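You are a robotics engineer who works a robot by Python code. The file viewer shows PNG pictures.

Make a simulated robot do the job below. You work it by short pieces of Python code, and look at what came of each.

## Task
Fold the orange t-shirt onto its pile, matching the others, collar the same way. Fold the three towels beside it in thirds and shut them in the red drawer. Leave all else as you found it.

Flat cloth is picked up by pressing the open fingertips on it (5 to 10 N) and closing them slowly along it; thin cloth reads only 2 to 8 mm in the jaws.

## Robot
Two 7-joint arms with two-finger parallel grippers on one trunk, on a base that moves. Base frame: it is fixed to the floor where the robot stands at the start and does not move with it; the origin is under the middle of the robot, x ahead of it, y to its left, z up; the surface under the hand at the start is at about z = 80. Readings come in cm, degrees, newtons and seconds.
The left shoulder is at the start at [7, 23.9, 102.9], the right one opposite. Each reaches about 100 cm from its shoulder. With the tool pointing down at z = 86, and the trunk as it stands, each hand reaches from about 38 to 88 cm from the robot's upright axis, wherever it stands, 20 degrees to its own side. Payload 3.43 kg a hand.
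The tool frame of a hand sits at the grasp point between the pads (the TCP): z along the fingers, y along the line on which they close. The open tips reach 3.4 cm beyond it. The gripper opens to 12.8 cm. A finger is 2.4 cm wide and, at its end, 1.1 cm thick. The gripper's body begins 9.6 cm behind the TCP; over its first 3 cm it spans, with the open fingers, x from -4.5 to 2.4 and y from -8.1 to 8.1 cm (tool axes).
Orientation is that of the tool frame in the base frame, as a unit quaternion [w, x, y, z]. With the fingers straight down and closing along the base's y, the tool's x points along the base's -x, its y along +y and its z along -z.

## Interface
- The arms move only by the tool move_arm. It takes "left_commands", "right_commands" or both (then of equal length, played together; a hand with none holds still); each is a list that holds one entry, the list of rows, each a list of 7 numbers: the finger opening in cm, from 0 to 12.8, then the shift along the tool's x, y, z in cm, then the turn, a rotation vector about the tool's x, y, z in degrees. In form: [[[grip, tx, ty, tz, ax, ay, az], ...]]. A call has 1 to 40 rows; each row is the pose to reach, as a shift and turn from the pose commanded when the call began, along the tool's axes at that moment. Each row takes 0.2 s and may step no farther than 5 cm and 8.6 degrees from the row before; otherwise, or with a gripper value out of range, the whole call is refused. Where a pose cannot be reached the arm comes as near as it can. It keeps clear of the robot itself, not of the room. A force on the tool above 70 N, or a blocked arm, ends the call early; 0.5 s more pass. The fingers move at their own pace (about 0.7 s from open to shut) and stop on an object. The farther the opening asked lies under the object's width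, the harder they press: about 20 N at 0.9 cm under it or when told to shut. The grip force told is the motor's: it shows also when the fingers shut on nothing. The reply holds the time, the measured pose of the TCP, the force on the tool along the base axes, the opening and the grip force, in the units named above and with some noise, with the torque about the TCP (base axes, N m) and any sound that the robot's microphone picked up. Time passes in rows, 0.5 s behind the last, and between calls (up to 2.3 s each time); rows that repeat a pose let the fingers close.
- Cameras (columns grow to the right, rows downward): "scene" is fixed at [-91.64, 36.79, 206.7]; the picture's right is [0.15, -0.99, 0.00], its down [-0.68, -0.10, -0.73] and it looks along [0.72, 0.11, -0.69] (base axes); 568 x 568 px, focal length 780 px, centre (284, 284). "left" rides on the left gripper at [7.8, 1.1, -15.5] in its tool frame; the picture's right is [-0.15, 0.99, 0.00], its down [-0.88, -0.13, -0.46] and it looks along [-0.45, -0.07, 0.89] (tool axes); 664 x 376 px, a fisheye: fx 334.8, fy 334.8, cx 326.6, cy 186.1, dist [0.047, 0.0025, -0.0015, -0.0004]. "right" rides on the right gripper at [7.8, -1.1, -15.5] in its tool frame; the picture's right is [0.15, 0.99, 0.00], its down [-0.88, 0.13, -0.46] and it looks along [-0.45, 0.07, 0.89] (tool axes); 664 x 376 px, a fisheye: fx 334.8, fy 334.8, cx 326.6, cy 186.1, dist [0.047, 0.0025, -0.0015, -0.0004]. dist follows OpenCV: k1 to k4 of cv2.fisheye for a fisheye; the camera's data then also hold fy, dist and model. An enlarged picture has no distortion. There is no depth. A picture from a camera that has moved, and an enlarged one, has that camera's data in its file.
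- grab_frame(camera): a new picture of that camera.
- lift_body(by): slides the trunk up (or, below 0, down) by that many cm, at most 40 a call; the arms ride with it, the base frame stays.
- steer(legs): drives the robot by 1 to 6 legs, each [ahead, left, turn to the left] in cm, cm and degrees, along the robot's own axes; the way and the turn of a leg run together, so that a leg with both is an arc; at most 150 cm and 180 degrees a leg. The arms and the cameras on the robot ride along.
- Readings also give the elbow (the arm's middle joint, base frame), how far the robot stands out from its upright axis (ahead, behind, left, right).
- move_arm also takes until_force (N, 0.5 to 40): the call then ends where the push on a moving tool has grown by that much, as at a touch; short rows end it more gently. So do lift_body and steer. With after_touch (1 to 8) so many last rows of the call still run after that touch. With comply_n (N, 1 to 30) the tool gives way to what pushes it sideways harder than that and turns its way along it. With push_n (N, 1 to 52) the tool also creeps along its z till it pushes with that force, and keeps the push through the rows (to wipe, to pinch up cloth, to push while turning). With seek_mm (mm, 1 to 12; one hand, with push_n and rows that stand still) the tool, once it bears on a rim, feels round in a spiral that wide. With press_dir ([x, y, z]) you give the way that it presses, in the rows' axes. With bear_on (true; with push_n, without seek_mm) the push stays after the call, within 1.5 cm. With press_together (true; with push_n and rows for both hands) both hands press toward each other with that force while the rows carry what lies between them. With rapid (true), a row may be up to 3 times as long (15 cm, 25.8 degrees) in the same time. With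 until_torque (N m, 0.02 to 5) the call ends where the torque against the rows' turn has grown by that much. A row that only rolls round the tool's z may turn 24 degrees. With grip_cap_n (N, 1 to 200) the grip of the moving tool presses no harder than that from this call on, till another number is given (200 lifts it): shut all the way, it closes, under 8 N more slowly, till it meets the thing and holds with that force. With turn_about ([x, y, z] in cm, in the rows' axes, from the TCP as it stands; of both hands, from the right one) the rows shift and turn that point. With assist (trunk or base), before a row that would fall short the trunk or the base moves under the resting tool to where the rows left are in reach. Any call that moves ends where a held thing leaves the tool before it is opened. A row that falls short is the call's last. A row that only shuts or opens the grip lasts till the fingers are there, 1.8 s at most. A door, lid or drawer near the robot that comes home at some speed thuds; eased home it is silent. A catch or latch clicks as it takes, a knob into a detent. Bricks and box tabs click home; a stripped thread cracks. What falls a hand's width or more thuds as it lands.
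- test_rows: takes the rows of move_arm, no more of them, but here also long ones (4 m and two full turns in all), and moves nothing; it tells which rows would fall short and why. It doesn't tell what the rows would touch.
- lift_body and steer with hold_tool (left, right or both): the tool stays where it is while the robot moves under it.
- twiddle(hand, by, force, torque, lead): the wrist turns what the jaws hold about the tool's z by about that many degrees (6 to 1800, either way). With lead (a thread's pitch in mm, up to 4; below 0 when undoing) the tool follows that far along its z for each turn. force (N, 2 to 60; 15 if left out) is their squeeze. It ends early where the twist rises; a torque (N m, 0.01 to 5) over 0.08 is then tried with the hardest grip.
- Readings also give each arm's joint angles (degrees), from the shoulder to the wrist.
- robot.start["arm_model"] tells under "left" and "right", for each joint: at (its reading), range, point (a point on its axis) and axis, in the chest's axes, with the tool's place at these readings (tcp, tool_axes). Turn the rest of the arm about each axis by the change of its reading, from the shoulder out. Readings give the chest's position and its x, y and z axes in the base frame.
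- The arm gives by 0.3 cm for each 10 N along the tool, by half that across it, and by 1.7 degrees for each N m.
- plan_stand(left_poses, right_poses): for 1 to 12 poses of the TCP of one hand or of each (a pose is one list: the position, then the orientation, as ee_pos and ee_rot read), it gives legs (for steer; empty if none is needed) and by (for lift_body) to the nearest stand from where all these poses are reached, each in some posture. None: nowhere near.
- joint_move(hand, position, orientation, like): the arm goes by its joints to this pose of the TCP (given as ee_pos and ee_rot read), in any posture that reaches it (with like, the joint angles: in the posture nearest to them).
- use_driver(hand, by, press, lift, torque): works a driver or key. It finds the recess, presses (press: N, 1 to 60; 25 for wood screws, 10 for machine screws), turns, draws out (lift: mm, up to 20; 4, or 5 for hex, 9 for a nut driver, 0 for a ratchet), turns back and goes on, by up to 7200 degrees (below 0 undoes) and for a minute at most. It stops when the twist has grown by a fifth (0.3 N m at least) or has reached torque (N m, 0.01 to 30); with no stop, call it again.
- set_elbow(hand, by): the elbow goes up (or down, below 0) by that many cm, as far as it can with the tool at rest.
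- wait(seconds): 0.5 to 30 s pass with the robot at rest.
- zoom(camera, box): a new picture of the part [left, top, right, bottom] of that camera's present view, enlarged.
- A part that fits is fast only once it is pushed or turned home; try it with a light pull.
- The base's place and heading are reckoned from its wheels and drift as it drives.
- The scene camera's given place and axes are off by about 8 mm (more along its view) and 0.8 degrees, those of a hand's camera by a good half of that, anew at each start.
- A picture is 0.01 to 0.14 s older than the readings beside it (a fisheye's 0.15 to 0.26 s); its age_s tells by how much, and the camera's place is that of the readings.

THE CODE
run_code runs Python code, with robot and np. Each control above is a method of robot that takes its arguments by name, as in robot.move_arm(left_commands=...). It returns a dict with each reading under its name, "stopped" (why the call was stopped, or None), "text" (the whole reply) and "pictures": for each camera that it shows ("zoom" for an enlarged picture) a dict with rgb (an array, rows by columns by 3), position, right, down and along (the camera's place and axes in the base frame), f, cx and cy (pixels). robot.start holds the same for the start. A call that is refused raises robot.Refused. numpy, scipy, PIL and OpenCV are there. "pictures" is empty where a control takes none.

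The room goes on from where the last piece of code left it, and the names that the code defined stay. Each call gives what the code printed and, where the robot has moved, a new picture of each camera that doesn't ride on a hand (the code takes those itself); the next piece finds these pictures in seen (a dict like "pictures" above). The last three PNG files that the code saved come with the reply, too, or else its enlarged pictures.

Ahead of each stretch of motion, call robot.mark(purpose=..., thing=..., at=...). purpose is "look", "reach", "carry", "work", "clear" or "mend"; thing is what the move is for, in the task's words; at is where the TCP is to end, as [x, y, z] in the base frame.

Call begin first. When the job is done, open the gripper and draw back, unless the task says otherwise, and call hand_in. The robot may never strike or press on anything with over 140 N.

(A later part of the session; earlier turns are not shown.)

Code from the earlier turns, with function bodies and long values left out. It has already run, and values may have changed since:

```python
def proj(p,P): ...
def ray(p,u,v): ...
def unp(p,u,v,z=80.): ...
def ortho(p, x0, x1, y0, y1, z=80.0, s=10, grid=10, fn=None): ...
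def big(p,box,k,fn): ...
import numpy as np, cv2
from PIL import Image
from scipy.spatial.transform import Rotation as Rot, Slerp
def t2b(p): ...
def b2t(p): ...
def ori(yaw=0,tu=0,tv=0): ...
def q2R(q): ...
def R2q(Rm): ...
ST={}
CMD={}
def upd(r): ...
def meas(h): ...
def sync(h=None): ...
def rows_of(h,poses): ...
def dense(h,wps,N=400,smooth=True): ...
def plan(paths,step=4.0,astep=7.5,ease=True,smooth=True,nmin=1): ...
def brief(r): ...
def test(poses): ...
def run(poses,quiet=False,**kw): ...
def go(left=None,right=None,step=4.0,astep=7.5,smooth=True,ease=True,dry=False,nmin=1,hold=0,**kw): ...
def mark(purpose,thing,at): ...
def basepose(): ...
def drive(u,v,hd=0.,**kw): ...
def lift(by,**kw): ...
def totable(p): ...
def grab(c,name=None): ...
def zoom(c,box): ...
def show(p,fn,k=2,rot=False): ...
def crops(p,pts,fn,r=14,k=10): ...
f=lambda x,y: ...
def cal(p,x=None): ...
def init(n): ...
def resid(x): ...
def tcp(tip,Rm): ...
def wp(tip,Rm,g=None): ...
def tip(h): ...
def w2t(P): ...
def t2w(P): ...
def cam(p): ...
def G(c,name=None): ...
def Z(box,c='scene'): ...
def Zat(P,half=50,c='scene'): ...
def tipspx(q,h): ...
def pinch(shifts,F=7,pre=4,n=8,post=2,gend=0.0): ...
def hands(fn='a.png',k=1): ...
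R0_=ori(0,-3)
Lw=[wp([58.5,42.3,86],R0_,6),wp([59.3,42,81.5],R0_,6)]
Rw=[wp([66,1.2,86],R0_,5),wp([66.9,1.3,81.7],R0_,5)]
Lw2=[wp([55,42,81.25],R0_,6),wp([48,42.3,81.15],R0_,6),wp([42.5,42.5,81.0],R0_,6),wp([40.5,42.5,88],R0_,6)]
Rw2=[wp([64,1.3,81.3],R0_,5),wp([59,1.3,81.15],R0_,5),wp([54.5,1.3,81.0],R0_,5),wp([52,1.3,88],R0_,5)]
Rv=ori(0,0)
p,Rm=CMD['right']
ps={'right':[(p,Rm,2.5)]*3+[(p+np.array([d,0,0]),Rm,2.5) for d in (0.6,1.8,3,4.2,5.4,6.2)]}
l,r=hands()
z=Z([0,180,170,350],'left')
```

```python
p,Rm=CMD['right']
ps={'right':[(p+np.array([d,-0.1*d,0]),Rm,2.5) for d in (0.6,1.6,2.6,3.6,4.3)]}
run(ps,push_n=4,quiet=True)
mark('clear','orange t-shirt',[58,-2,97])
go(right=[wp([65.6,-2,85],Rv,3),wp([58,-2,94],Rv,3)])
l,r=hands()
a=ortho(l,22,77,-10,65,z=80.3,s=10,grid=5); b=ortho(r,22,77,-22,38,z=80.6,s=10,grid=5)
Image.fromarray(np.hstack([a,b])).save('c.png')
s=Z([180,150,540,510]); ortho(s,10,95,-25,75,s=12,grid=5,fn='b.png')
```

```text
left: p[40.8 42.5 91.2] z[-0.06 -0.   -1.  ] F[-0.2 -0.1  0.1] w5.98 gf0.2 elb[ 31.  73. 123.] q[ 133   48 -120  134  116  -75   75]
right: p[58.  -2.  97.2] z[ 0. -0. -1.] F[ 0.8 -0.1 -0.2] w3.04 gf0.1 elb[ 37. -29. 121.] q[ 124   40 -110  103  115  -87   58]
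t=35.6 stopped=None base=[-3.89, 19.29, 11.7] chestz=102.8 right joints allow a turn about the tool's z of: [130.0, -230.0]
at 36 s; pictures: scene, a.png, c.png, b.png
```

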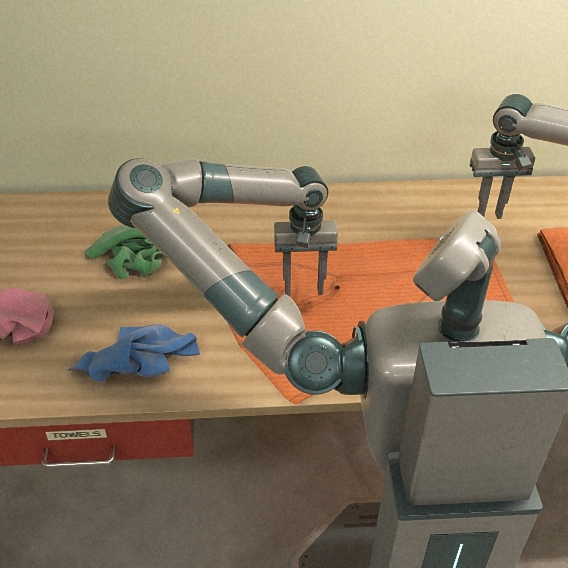

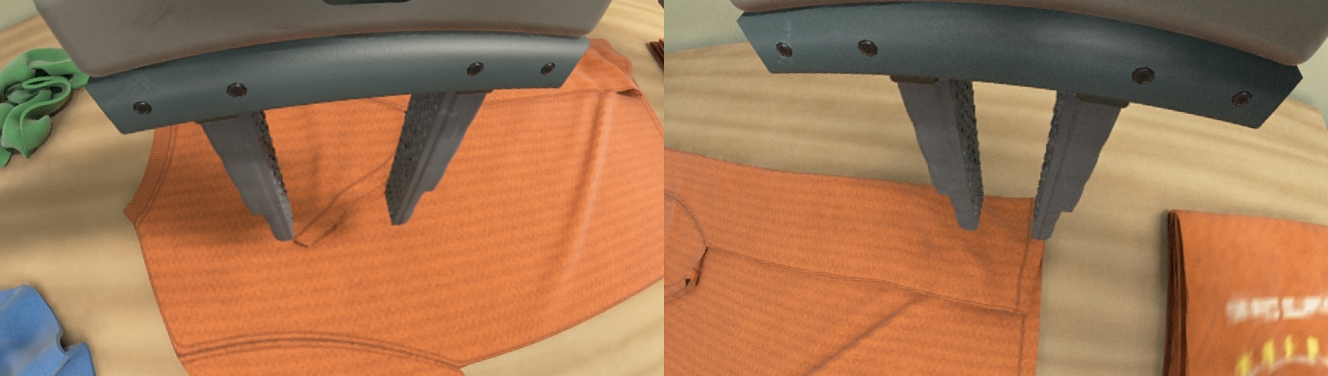

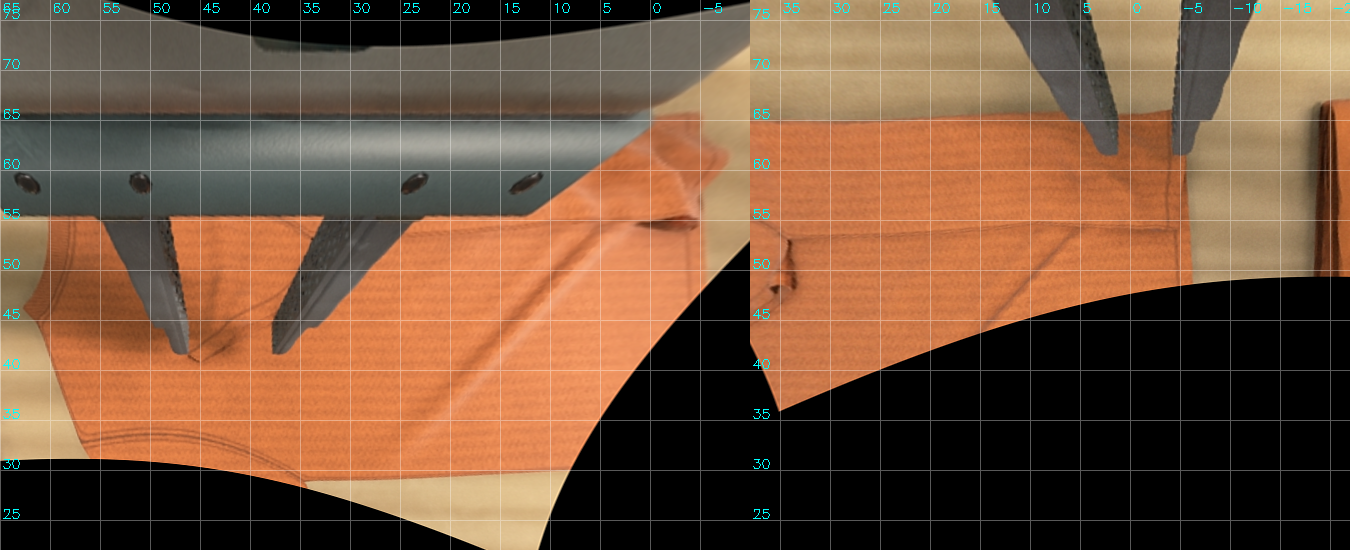

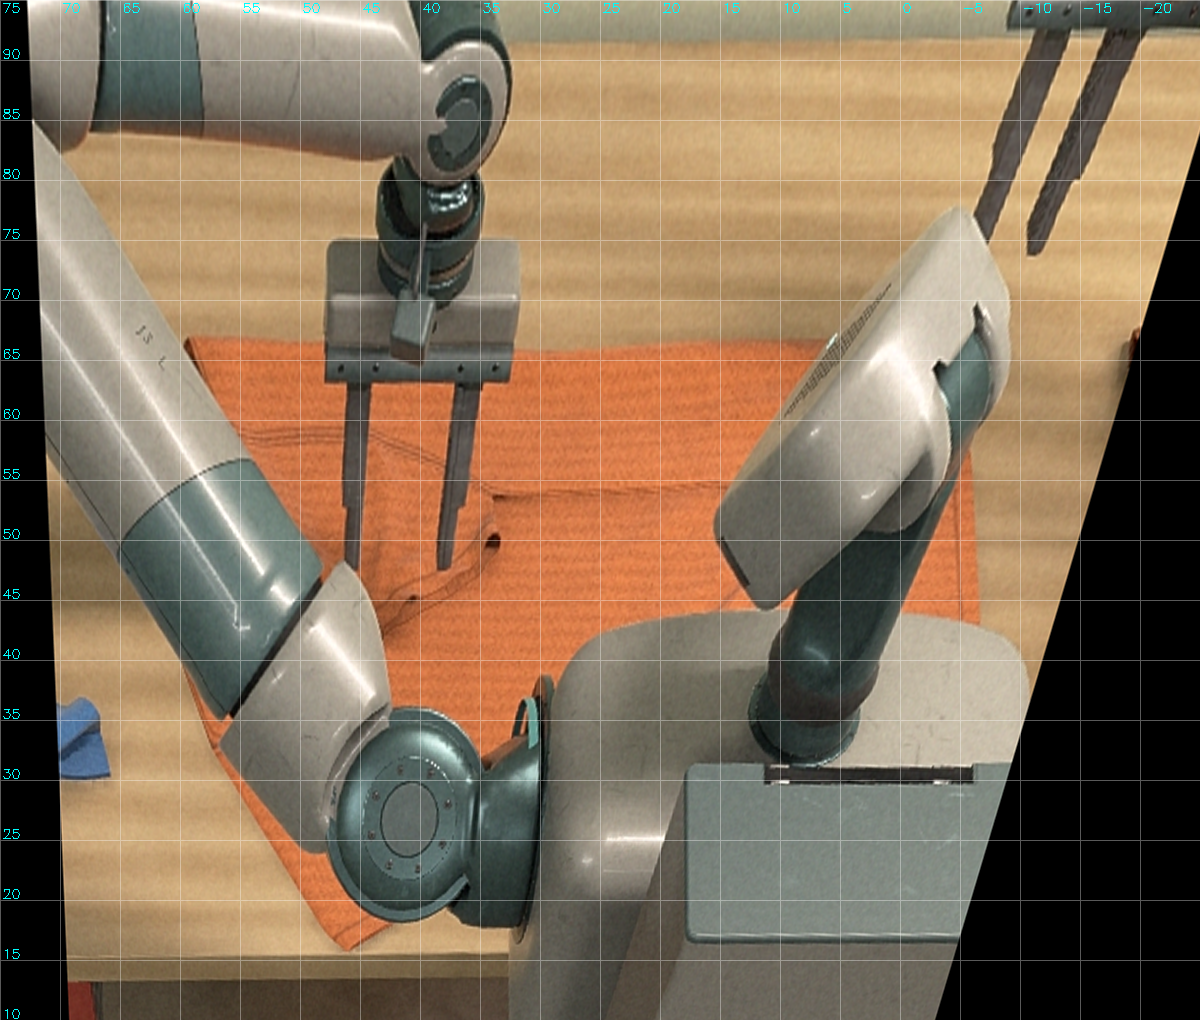

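```python
def vtest(paths,shift=(0,0,0),step=8,astep=15):
    """test paths as if the robot had moved by shift (no turn)"""
    sh=np.array(shift,float)
    P={h:[(None if p is None else np.asarray(p,float)-sh,Rm,g) for p,Rm,g in w] for h,w in paths.items()}
    ps=plan(P,step,astep); return test(ps)
Yl=ori(-90); Yr=ori(90)
Lw=[wp([20,46,84],Yl,4),wp([21.9,46,80.4],Yl,0),wp([39,46,96],Yl,0),wp([56.6,46,82],ori(-90,3),0),wp([66,46,82],ori(-90,12),4),wp([62,46,92],ori(-90,8),4)]
Rw=[wp([33,-3,84],Yr,4),wp([35,-3,80.4],Yr,0),wp([39,-3,84],Yr,0),wp([43,-3,81.4],Yr,0),wp([51,-3,81.4],Yr,4),wp([50,-3,92],Yr,4)]
for du in(-17,-19,-21): vtest({'left':Lw,'right':Rw},(du,0,0))
```

```text
16 rows: every row is in reach
16 rows: every row is in reach
16 rows: every row is in reach
at 36 s; pictures: scene
```

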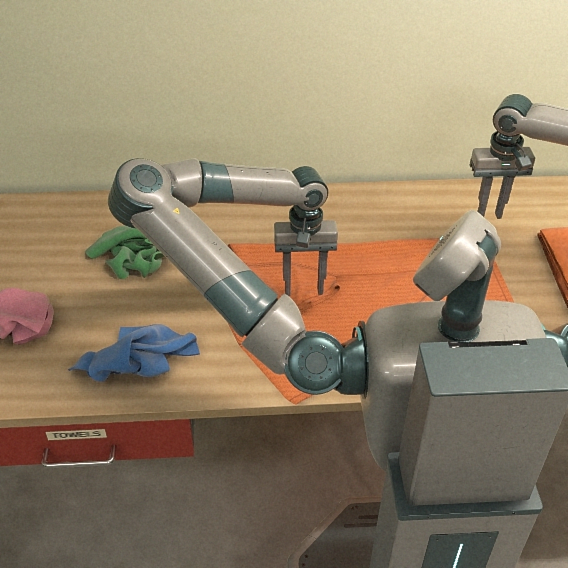

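```python
mark('reach','orange t-shirt: near sleeve and hem corner',[20,46,88])
drive(-18,19.7,0)
go(left=[wp([20.5,46,85.5],Yl,4)],right=[wp([33,-3.5,85.5],Yr,3.8)])
l,r=hands()
a=ortho(l,10,45,25,60,z=80.3,s=18,grid=5); b=ortho(r,20,70,-15,35,z=80.3,s=12.6,grid=5)
Image.fromarray(np.hstack([a,b])).save('c.png')
s=G('scene'); crops(s,[tuple(x) for h in('left','right') for x in tipspx(s,h)],'b.png')
```

```text
left: p[22.4 42.5 91.2] z[-0.06 -0.   -1.  ] F[-0.2 -0.6 -0.3] w5.98 gf0.1 elb[ 12.  74. 123.] q[ 133   48 -120  134  116  -75   75]
right: p[39.4 -2.2 97.2] z[ 0. -0. -1.] F[-0.1  0.1 -0.7] w3.04 gf0.1 elb[ 18. -29. 121.] q[ 124   40 -110  102  115  -87   58]
t=37.8 stopped=None base=[-22.0, 15.53, 11.5] chestz=102.8 
base(table) [-18.5  19.6   0. ]
left: p[20.5 46.  88.9] z[-0. -0. -1.] F[0.2 0.1 0.2] w4.09 gf0.0 elb[ 10.  78. 116.] q[ 124   57 -111  140  108  -82  -12]
right: p[33.  -3.5 88.9] z[ 0. -0. -1.] F[ 0.3  0.5 -0.6] w3.63 gf0.0 elb[ 18. -34. 114.] q[ 112   48 -103  119  105  -86  -21]
t=41.1 stopped=None base=[-22.0, 15.53, 11.5] chestz=102.73 left joints allow a turn about the tool's z of: [160.0, -190.0] | right joints allow a turn about the tool's z of: [200.0, -150.0]
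at 41 s; pictures: scene, a.png, c.png, b.png
```

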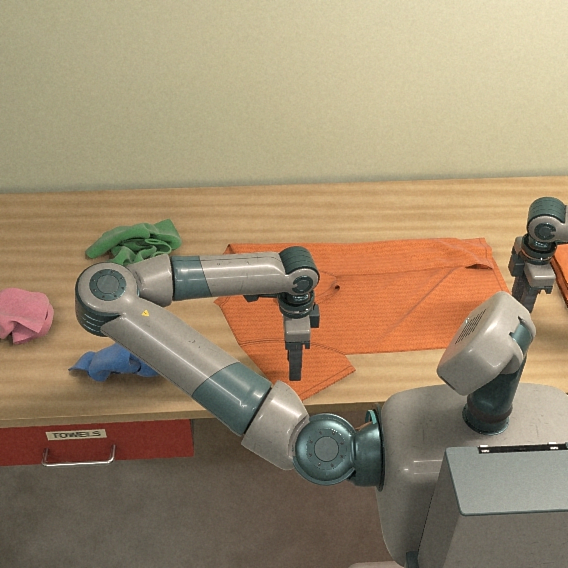

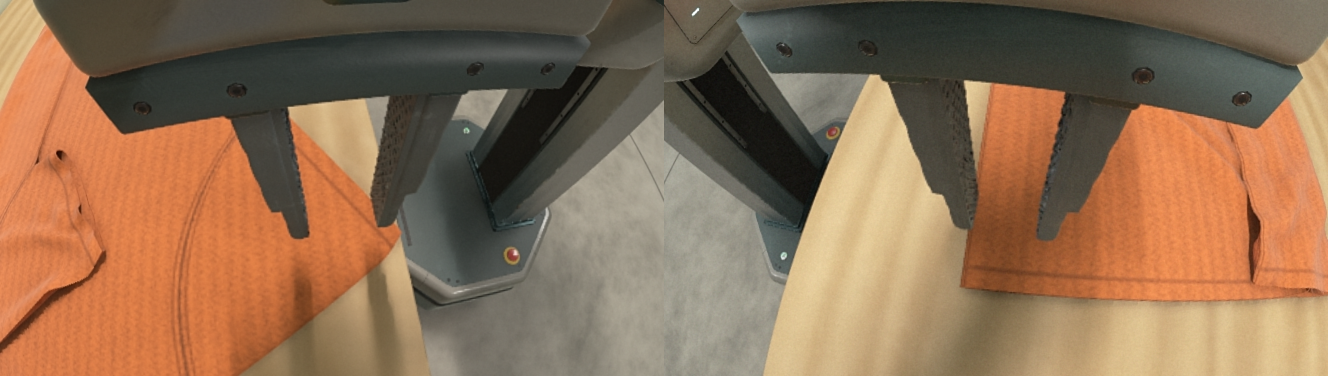

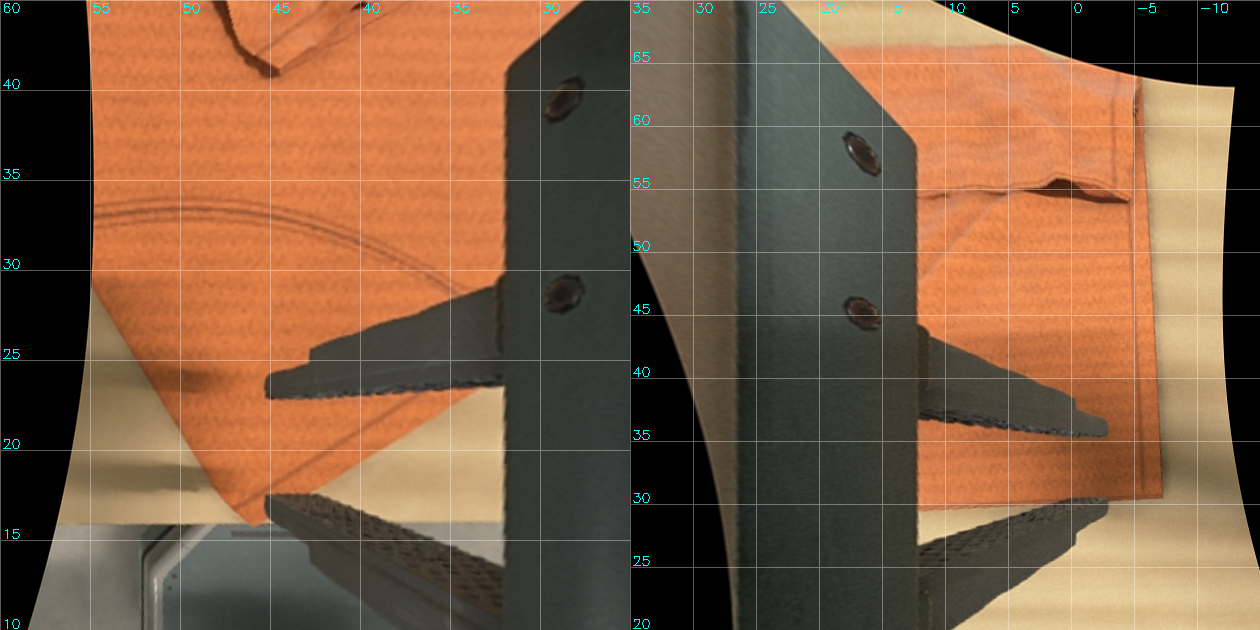

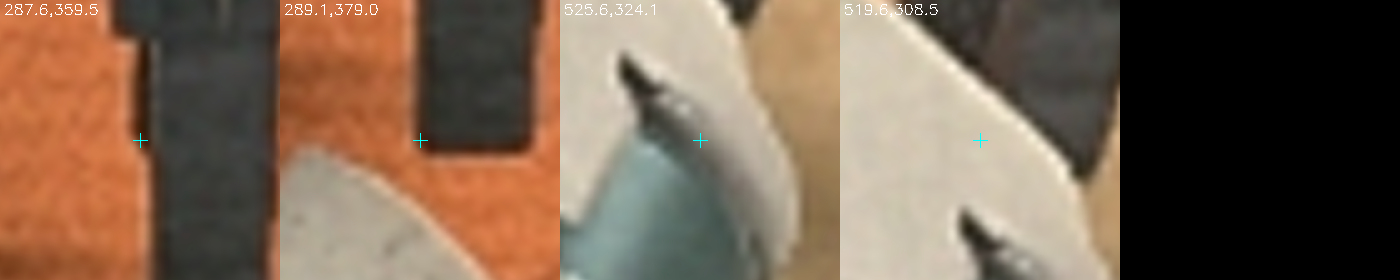

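```python
go(left=[wp([20.3,45.6,80.8],Yl,4)],right=[wp([33.2,-5.3,80.8],Yr,3.6)],quiet=True)
mark('work','orange t-shirt: pinch near sleeve and hem corner',[22.2,45.6,83.7])
pinch({'left':[1.8,0,0],'right':[1.6,0,0]},n=6)
l,r=hands('b.png')
Lw=[wp([u,45.6,z],Yl,0) for u,z in [(25.5,86.5),(32,92.5),(39.3,95.5),(46,93),(52,87.5),(55.5,82.6)]]
Rw=[wp([u,v,z],Yr,0) for u,v,z in [(35.5,-5.3,82.3),(37,-5.2,83.6),(38.8,-5.1,84.1),(40.3,-5,83.7),(41.6,-4.9,82.8),(42.5,-4.8,81.7)]]
if ST['left_gripper_width']>0.15 and ST['right_gripper_width']>0.15:
    mark('work','orange t-shirt: fold the near side in',Lw[-1][0])
    go(left=Lw,right=Rw,step=2.5)
    l,r=hands()
    s=Z([190,180,530,520]); ortho(s,10,75,-15,70,s=14,grid=5,fn='c.png')
```

```text
left: p[22.  45.6 83.6] z[ 0.  0. -1.] F[-2.1 -0.2  5.5] w0.44 gf19.9 elb[ 13.  77. 114.] q[ 118   56 -115  140   99  -78  -10]
right: p[34.7 -5.2 83.6] z[ 0.01 -0.   -1.  ] F[-2.1 -1.   7.4] w0.69 gf2.9 elb[ 18. -34. 111.] q[ 108   49 -106  118   99  -82  -24]
t=44.8 stopped=None base=[-22.0, 15.53, 11.5] chestz=102.73 left joints allow a turn about the tool's z of: [160.0, -180.0] | right joints allow a turn about the tool's z of: [200.0, -140.0]
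left: p[55.5 45.6 85.8] z[ 0.  0. -1.] F[-0.6 -0.1  0.3] w0.44 gf20.2 elb[ 26.  63. 113.] q[ 106   30 -111   70  108  -83  -54]
right: p[42.6 -4.9 84.7] z[-0.  0. -1.] F[-0.1  0.2  0.9] w0.46 gf20.2 elb[ 21. -31. 111.] q[ 106   43 -104  102  101  -84  -34]
t=49.3 stopped=None base=[-22.0, 15.53, 11.5] chestz=102.83 left joints allow a turn about the tool's z of: [110.0, -240.0] | right joints allow a turn about the tool's z of: [210.0, -140.0]
at 49 s; pictures: scene, b.png, a.png, c.png
```

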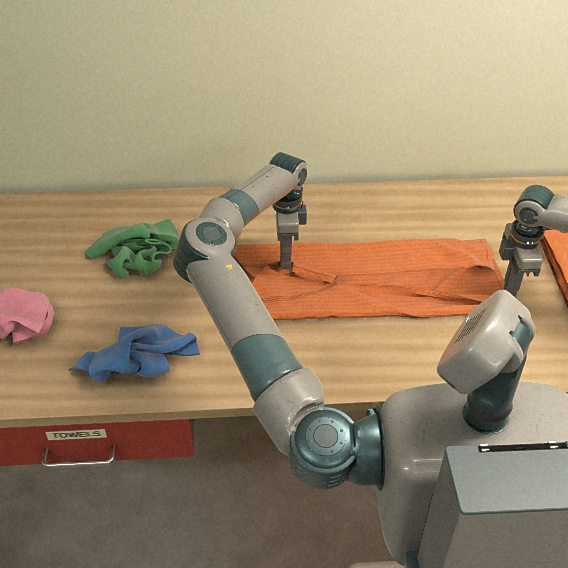

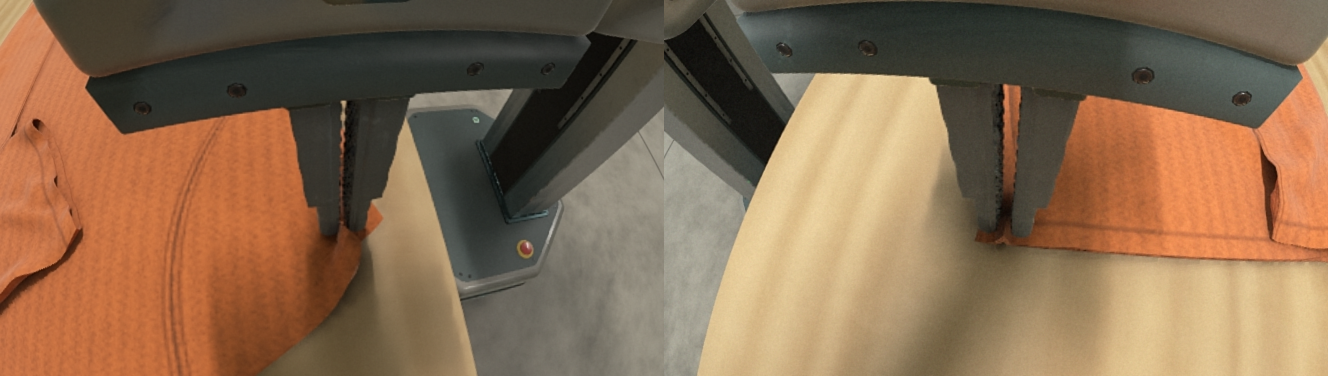

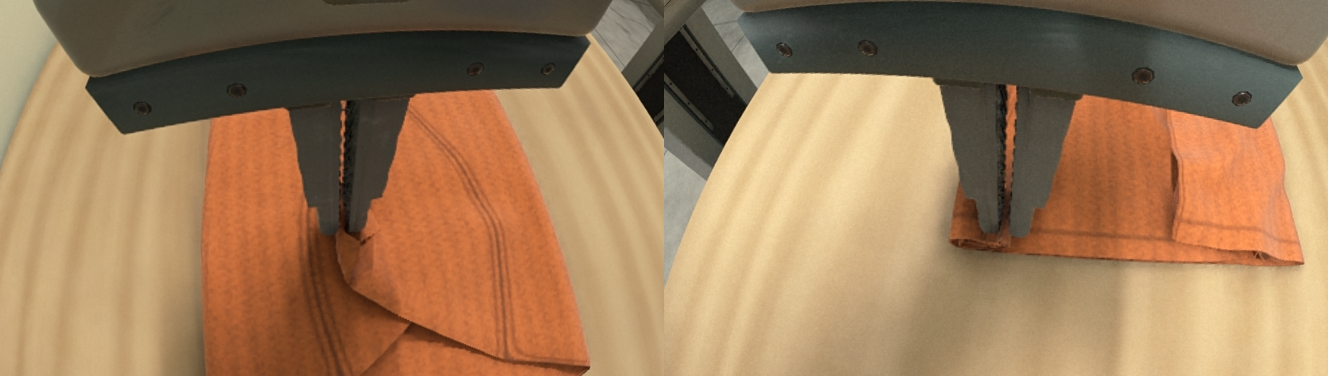

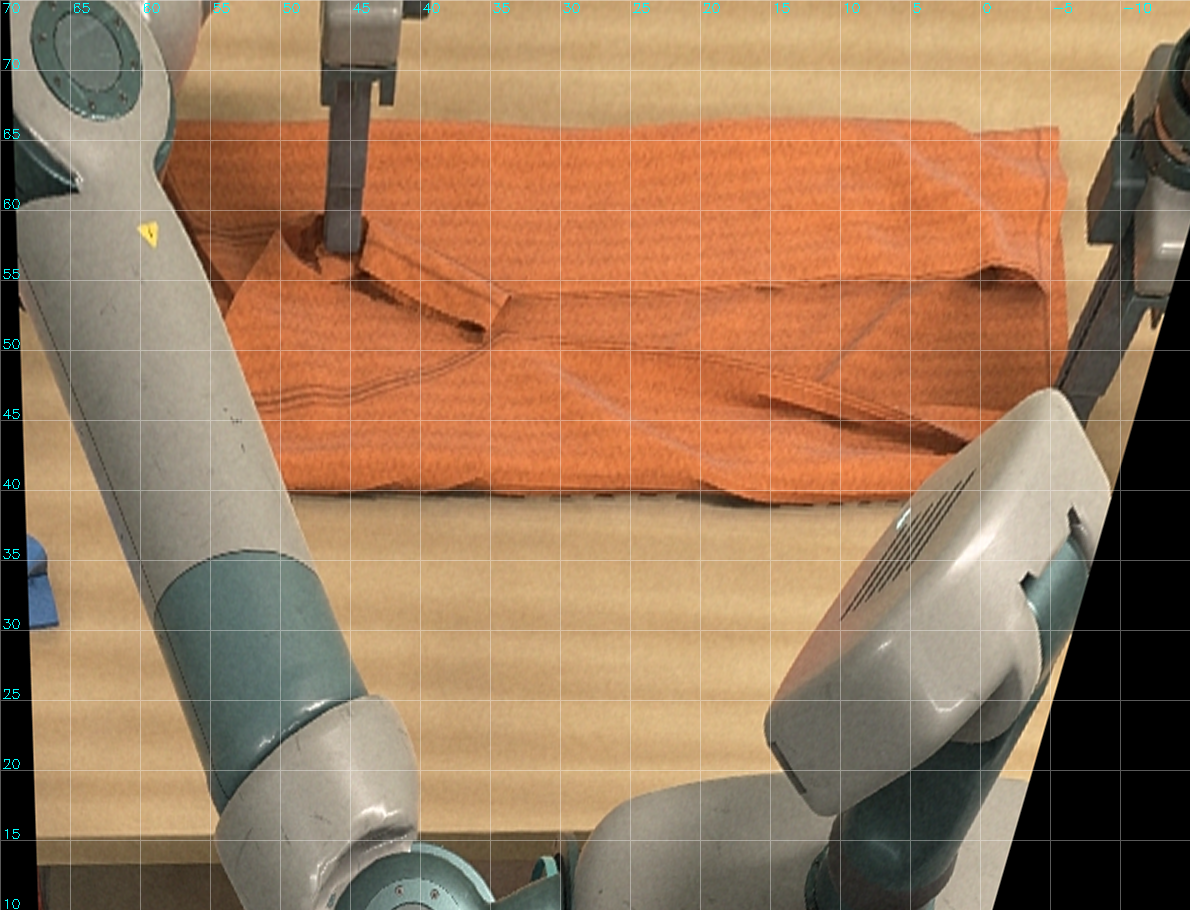

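```python
zl=Z([260,70,400,210],'left'); zr=Z([270,80,410,220],'right')
Image.fromarray(np.hstack([zl['rgb'][::-1,::-1],zr['rgb'][::-1,::-1]])).save('a.png')
a=ortho(l,35,70,30,65,z=81,s=18,grid=5); b=ortho(r,35,70,-15,20,z=80.6,s=18,grid=5)
Image.fromarray(np.hstack([a,b])).save('c.png')
```

```text
at 49 s; pictures: a.png, c.png
```

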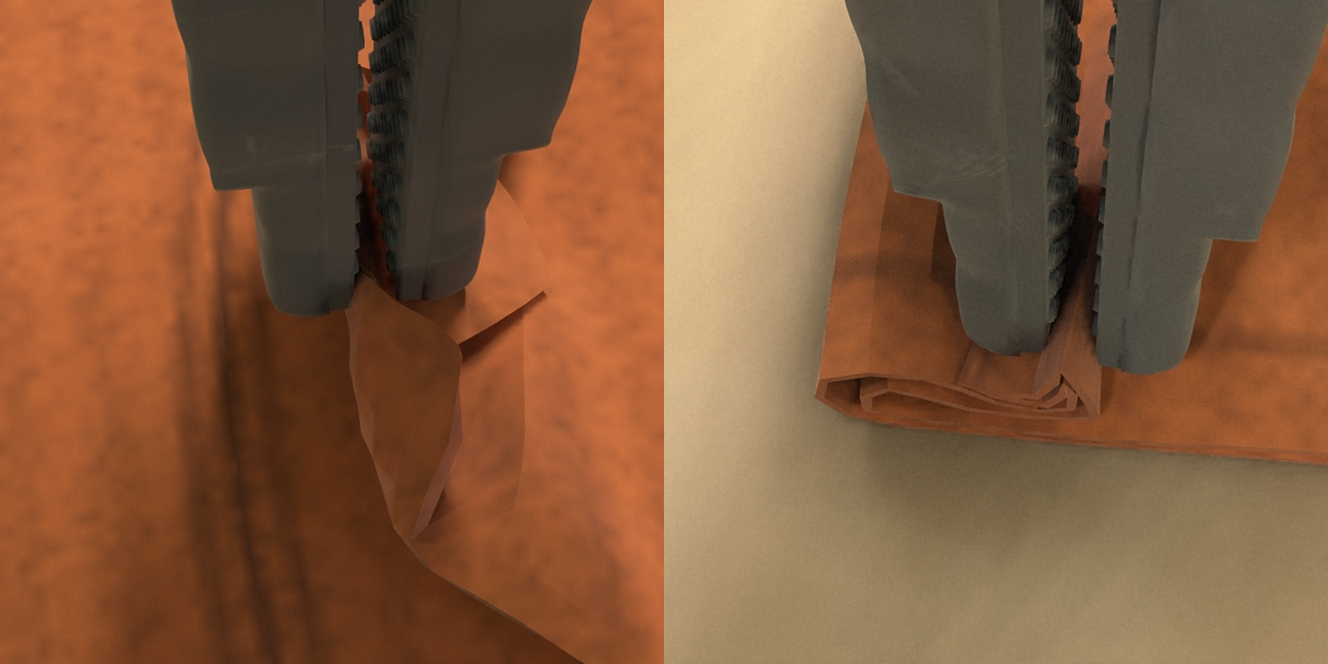

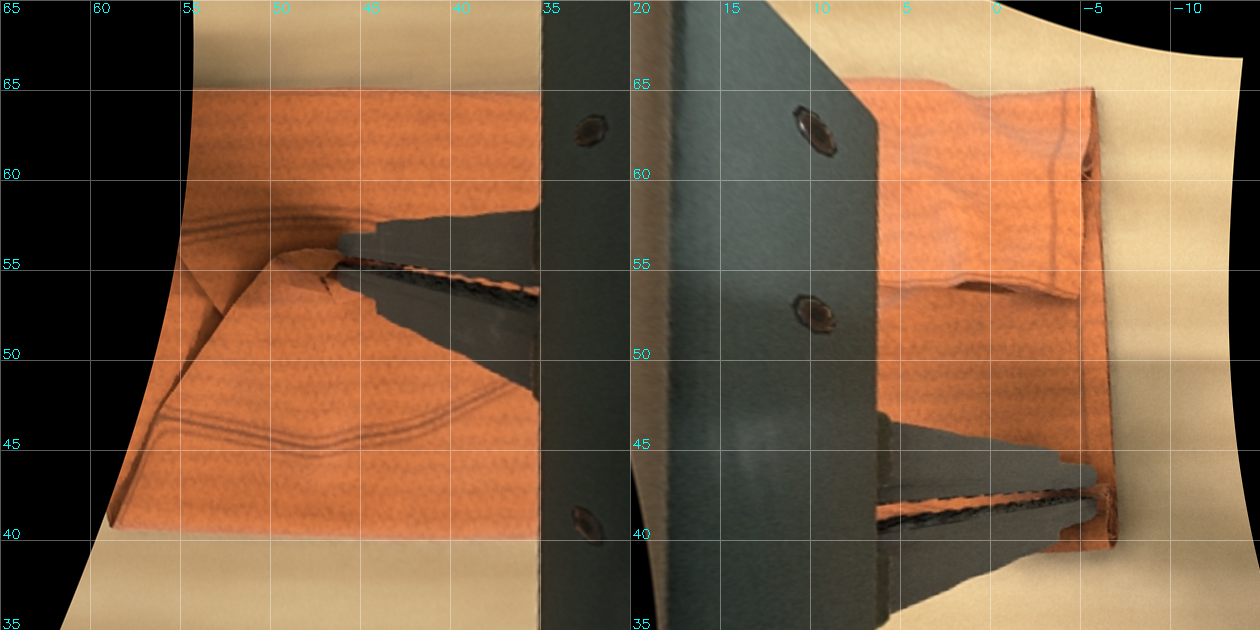

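```python
mark('clear','orange t-shirt: let go and smooth the edge',[62,50,95])
Ls=[(55.9,82.7,1.3,0),(56.6,82.7,2.7,0),(57.3,82.7,4,0),(57.5,82.6,4,0),(58.7,82.4,4,2),(60.2,82.2,4,4),(61.7,82.1,4,6),(63.2,82.0,4,8),(64.7,82.0,4,10),(65.8,82.4,4,11),(66,85,4,11),(64.5,88.5,4,10),(62.5,91.5,4,8),(61.5,92.5,4,7)]
Rs=[(42.9,81.8,1.3,0),(43.6,81.9,2.7,0),(44.3,81.9,4,0),(44.5,81.9,4,0),(45.4,81.8,4,0),(46.5,81.6,4,0),(47.6,81.4,4,0),(48.7,81.3,4,0),(49.8,81.3,4,0),(50.6,81.8,4,0),(51,85,4,0),(51,88.5,4,0),(51,91.5,4,0),(51,92.5,4,0)]
ps={'left':[wp([u,45.6,z],ori(-90,t),g) for u,z,g,t in Ls],'right':[wp([u,-4.8,z],Yr,g) for u,z,g,t in Rs]}
run(ps)
l,r=hands()
s=Z([190,180,530,520]); ortho(s,30,75,-15,70,z=80.5,s=14,grid=5,fn='c.png')
```

```text
left: p[61.3 45.7 95.6] z[ 0.12 -0.   -0.99] F[ 0.3  0.  -0.8] w4.05 gf0.0 elb[ 27.  59. 116.] q[ 111   24 -109   54  108  -87  -62]
right: p[51.2 -4.8 95.5] z[-0.01  0.   -1.  ] F[ 0.4  0.1 -0.5] w3.98 gf0.1 elb[ 24. -25. 116.] q[ 111   34 -102   77  107  -94  -48]
t=52.7 stopped=None base=[-22.0, 15.53, 11.5] chestz=102.82 left joints allow a turn about the tool's z of: [110.0, -240.0] | right joints allow a turn about the tool's z of: [230.0, -120.0]
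at 53 s; pictures: scene, a.png, c.png
```

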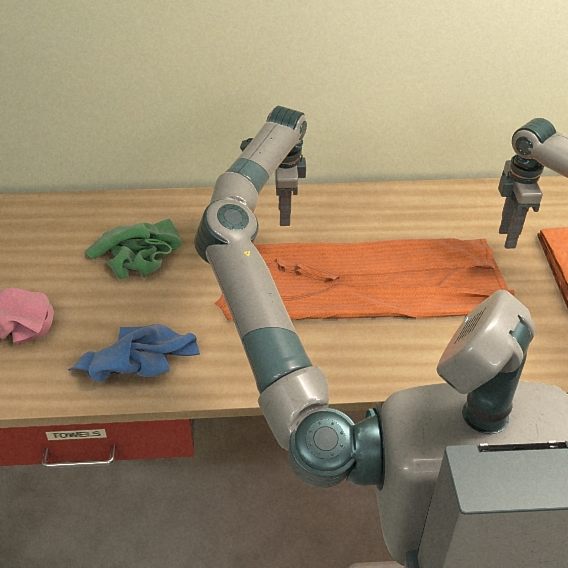

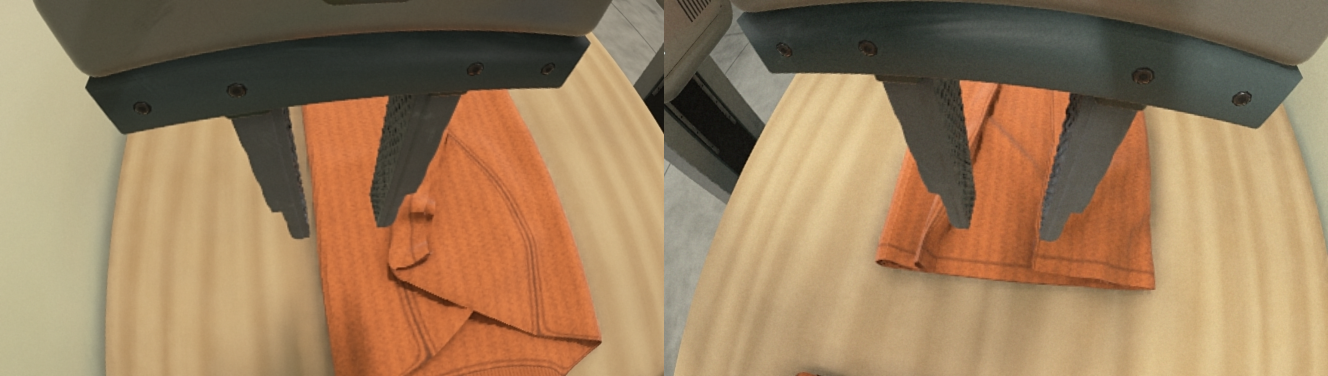

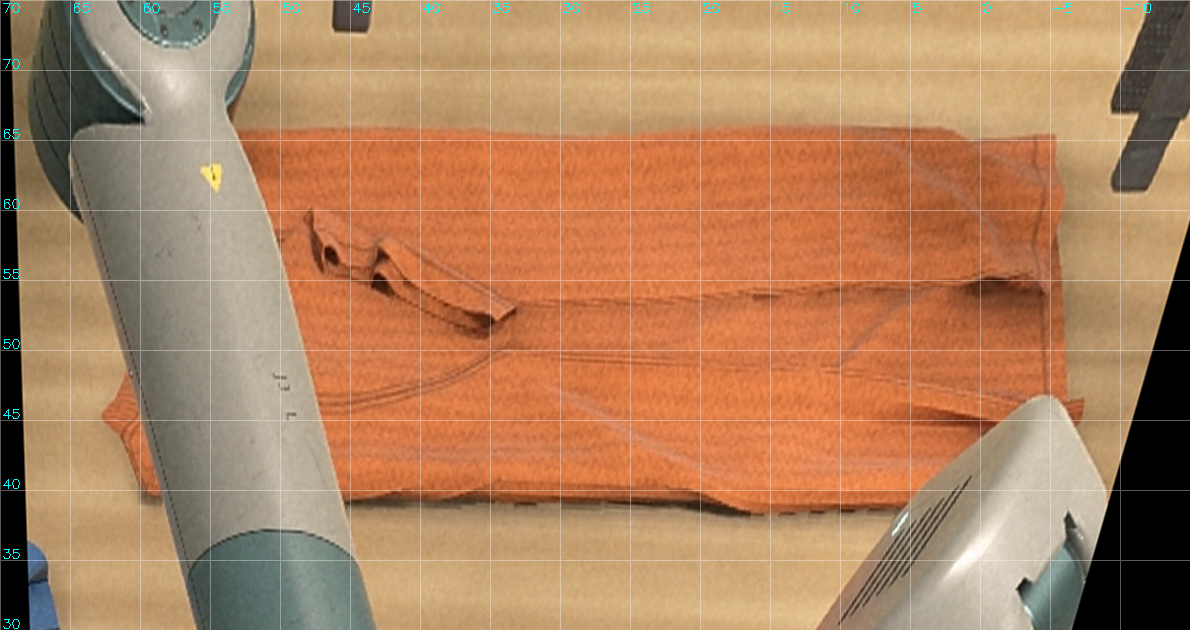

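```python
def Rz(a): return Rot.from_euler('z',a,degrees=True).as_matrix()
def vtest(paths,stand=None,dz=0,step=8,astep=15):
    u0,v0,h0=basepose(); u1,v1,h1=stand if stand is not None else (u0,v0,h0)
    A=Rz(h0-h1)
    f=lambda p:A@(np.asarray(p,float)-[u1,v1,dz])+[u0,v0,0]
    P={h:[(None if p is None else f(p),None if Rm is None else A@Rm,g) for p,Rm,g in w] for h,w in paths.items()}
    return test(plan(P,step,astep))
def pair(C,phi,half=10.2,t=0,g=0):
    A=Rz(phi)
    return (wp(np.array(C)+A@[0,half,0],A@ori(-90,t),g), wp(np.array(C)+A@[0,-half,0],A@ori(90,t),g))
def pp(lst): return {'left':[a for a,b in lst],'right':[b for a,b in lst]}
print('pick')
for st in((-7,30,25),(-8,26,35),(-7,34,15)):
    vtest(pp([pair([52.5,56,92],90),pair([52.5,56,80.5],90),pair([52.5,45,94],90),pair([52.5,34,106],90,t=10)]),st)
print('lay')
for st in((-12,-17,0),(-16,-17,0)):
    vtest(pp([pair([42,-15,146],55,t=10),pair([28,-33.5,143],0,t=10),pair([36,-33.5,141.5],0,t=10),pair([66.5,-33,111],0,t=5),pair([39.5,-33.5,85.5],0),pair([29,-33.5,85],0)]),st,40)
```

```text
pick
12 rows: every row is in reach
12 rows: every row is in reach
13 rows: every row is in reach
lay
24 rows: every row is in reach
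24 rows: left hand would fall short: row 17, 18 (row 17: the arm is stretched; short by 5.2 cm and 1.0 degrees; another posture of the arm reaches the last pose; with assist the robot looks for a place from which the rows are in reach)
at 53 s; pictures: scene
```

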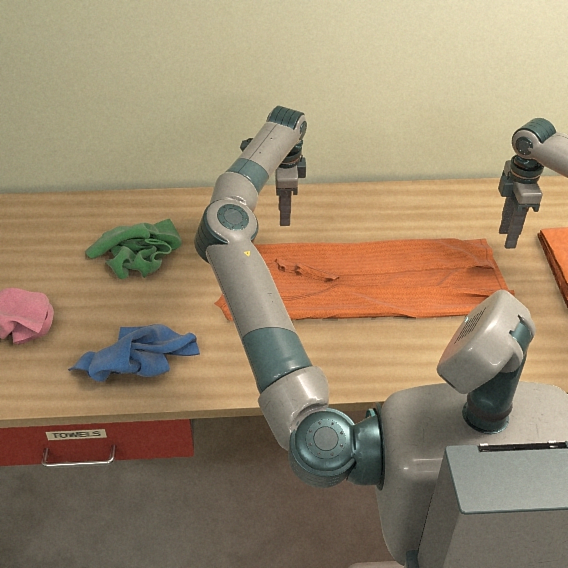

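```python
mark('reach','orange t-shirt: both shoulders',[52.5,56,89])
drive(-7,30,25)
a,b=pair([52.5,56.3,86],90,g=4.6)
w={'left':[wp([45,70,92],ori(-25),4.3),a],'right':[wp([65,48,92],ori(155),4.3),b]}
r=go(**w,dry=True)
if 'every row' in r['text']:
    go(**w)
    l,r=hands()
    a=ortho(l,35,70,40,75,z=80.8,s=18,grid=5); b=ortho(r,35,70,40,75,z=80.8,s=18,grid=5)
    Image.fromarray(np.hstack([a,b])).save('c.png')
```

```text
left: p[54.8 87.2 95.6] z[ 0.11  0.05 -0.99] F[-0.5 -0.1 -0.2] w4.05 gf0.1 elb[ 18.  85. 116.] q[ 111   24 -109   54  108  -87  -62]
right: p[66.7 37.1 95.4] z[-0.01  0.   -1.  ] F[-0.5  0.1 -0.1] w3.98 gf0.0 elb[ 50.   7. 116.] q[ 111   34 -102   77  107  -94  -48]
t=55.1 stopped=None base=[-13.01, 28.7, 36.1] chestz=102.83 
base(table) [-7.  30.7 24.6]
11 rows: every row is in reach
left: p[42.2 56.3 89.4] z[ 0.    0.01 -1.  ] F[0.5 0.1 0.1] w4.65 gf0.1 elb[ 19.  79. 123.] q[ 121   16 -115  103  117  -70   51]
right: p[62.8 56.3 89.4] z[-0. -0. -1.] F[-0.1 -0.3  1. ] w4.6 gf0.0 elb[ 50.  25. 111.] q[ 102   11  -96   60  102  -92 -107]
t=57.7 stopped=None base=[-13.01, 28.69, 36.1] chestz=102.76 left joints allow a turn about the tool's z of: [230.0, -150.0] | right joints allow a turn about the tool's z of: [290.0, -60.0]
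at 58 s; pictures: scene, a.png, c.png
```

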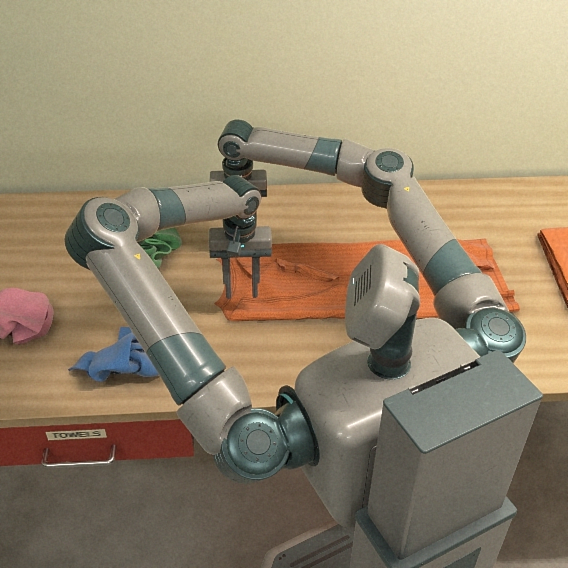

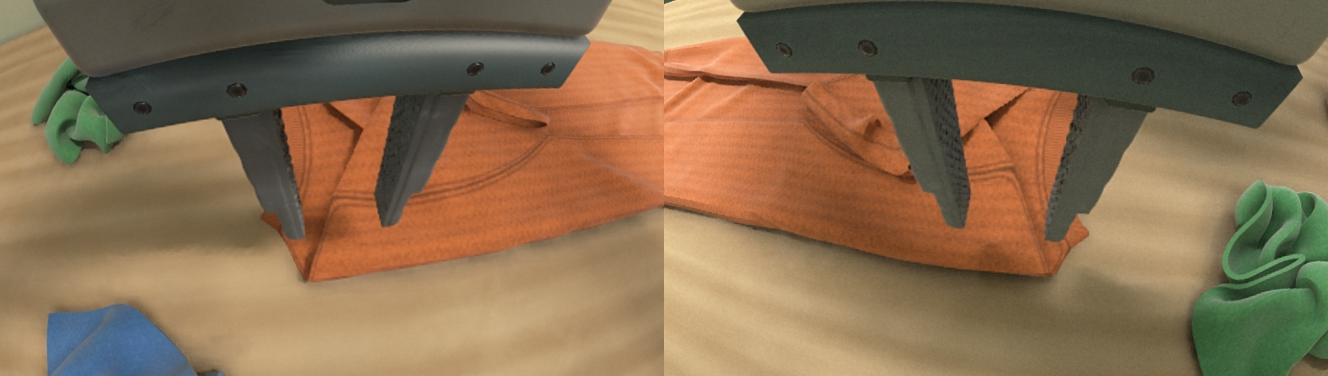

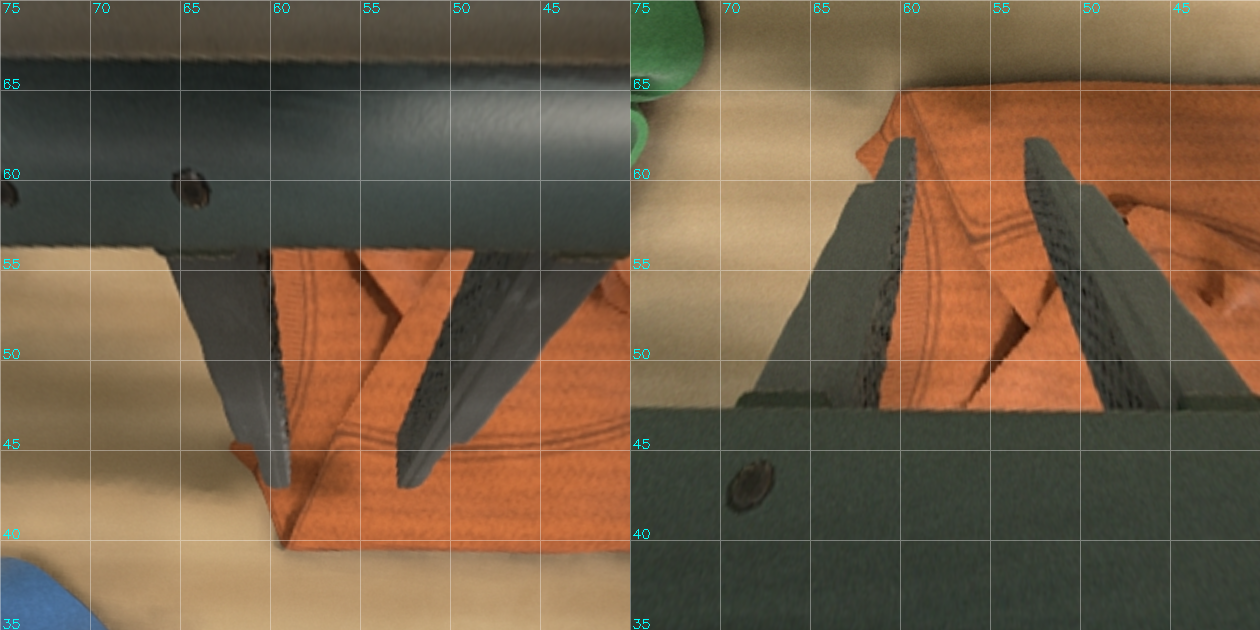

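```python
Al=ori(0); Ar=ori(180)
go(left=[wp([42.0,55.6,81.4],Al,4.6)],right=[wp([62.7,56.0,81.4],Ar,4.6)],quiet=True)
mark('work','orange t-shirt: pinch both shoulders',[52.4,54,84])
pinch({'left':[0,-1.8,0],'right':[0,-1.8,0]},F=8,n=6,post=3)
print(tip('left'),tip('right'))
l,r=hands()
zl=Z([240,50,420,230],'left'); zr=Z([240,50,420,230],'right')
Image.fromarray(np.hstack([zl['rgb'][::-1,::-1],zr['rgb'][::-1,::-1]])).save('b.png')
```

```text
left: p[41.9 53.9 83.8] z[ 0.01 -0.   -1.  ] F[0.9 2.4 7.7] w0.46 gf13.3 elb[ 22.  78. 120.] q[ 117   14 -117  105  111  -65   56]
right: p[62.7 54.4 83.9] z[ 0.    0.01 -1.  ] F[-1.   3.2  7.4] w0.62 gf11.5 elb[ 51.  22. 108.] q[  98   15  -98   67   99  -87 -104]
t=61.7 stopped=None base=[-13.01, 28.7, 36.1] chestz=102.82 left joints allow a turn about the tool's z of: [230.0, -140.0] | right joints allow a turn about the tool's z of: [280.0, -60.0]
[41.96614711 53.88713604 80.4100612 ] [62.70640621 54.40214024 80.47008841]
at 62 s; pictures: scene, a.png, b.png
```

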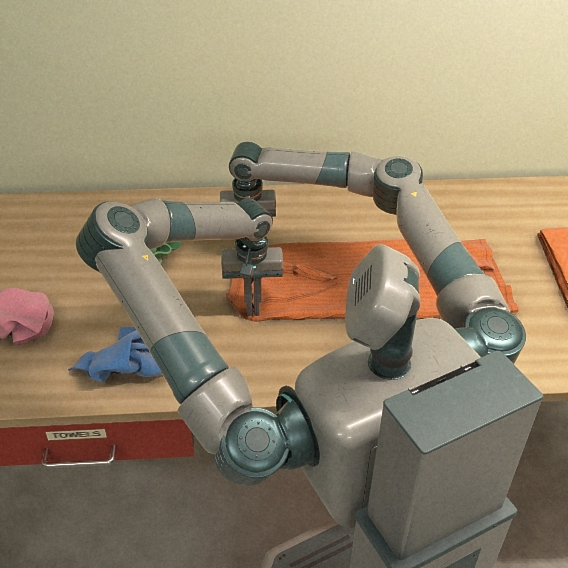

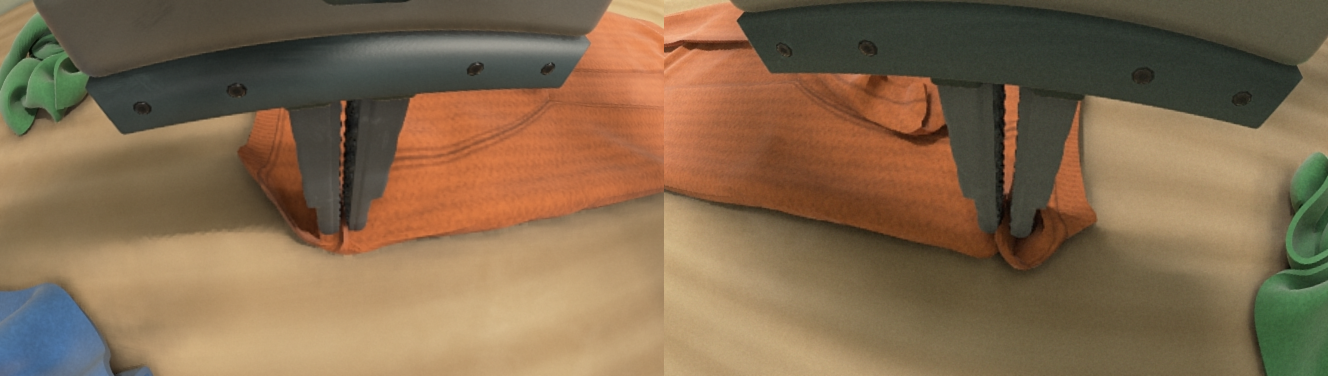

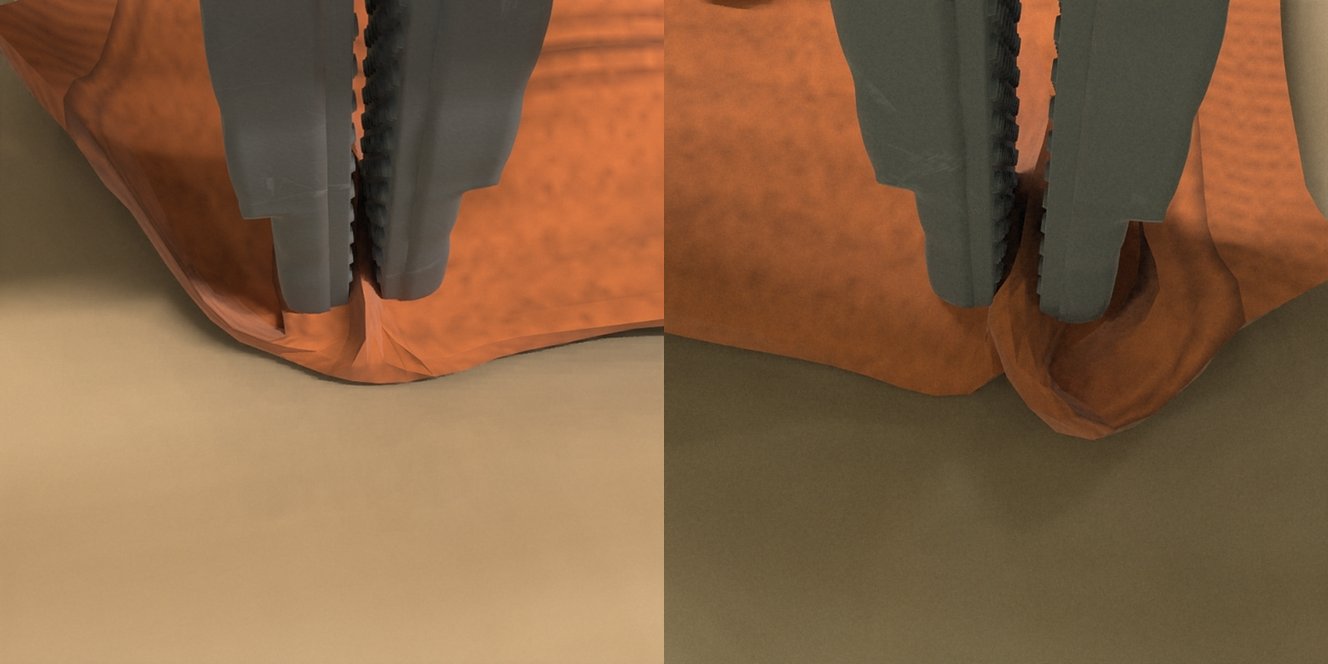

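```python
mark('carry','orange t-shirt',[52.4,34,109])
Lw=[wp([41.9,v,z],ori(0,0,t),0) for v,z,t in [(52.5,85,0),(46,94,3),(35,106,8)]]
Rw=[wp([62.7,v+.4,z],ori(180,0,t),0) for v,z,t in [(52.5,85,0),(46,94,3),(35,106,8)]]
go(left=Lw,right=Rw,step=2.5)
l,r=hands()
zs=Zat([52,32,95],90); show(zs,'b.png',1.8)
```

```text
left: p[ 42.2  34.3 109.1] z[-0.01  0.14 -0.99] F[ 0.3  0.1 -0.2] w0.37 gf20.6 elb[ 21.  58. 132.] q[136 -10 -99  75 134 -94  56]
right: p[ 62.8  34.8 108.9] z[-0.    0.13 -0.99] F[ 0.1 -0.2 -1.2] w0.51 gf20.3 elb[ 49.   4. 119.] q[ 118   37  -89   78  111 -104 -110]
t=65.8 stopped=None base=[-13.01, 28.69, 36.1] chestz=102.73 left joints allow a turn about the tool's z of: [240.0, -90.0] | right joints allow a turn about the tool's z of: [300.0, -60.0]
at 66 s; pictures: scene, a.png, b.png
```

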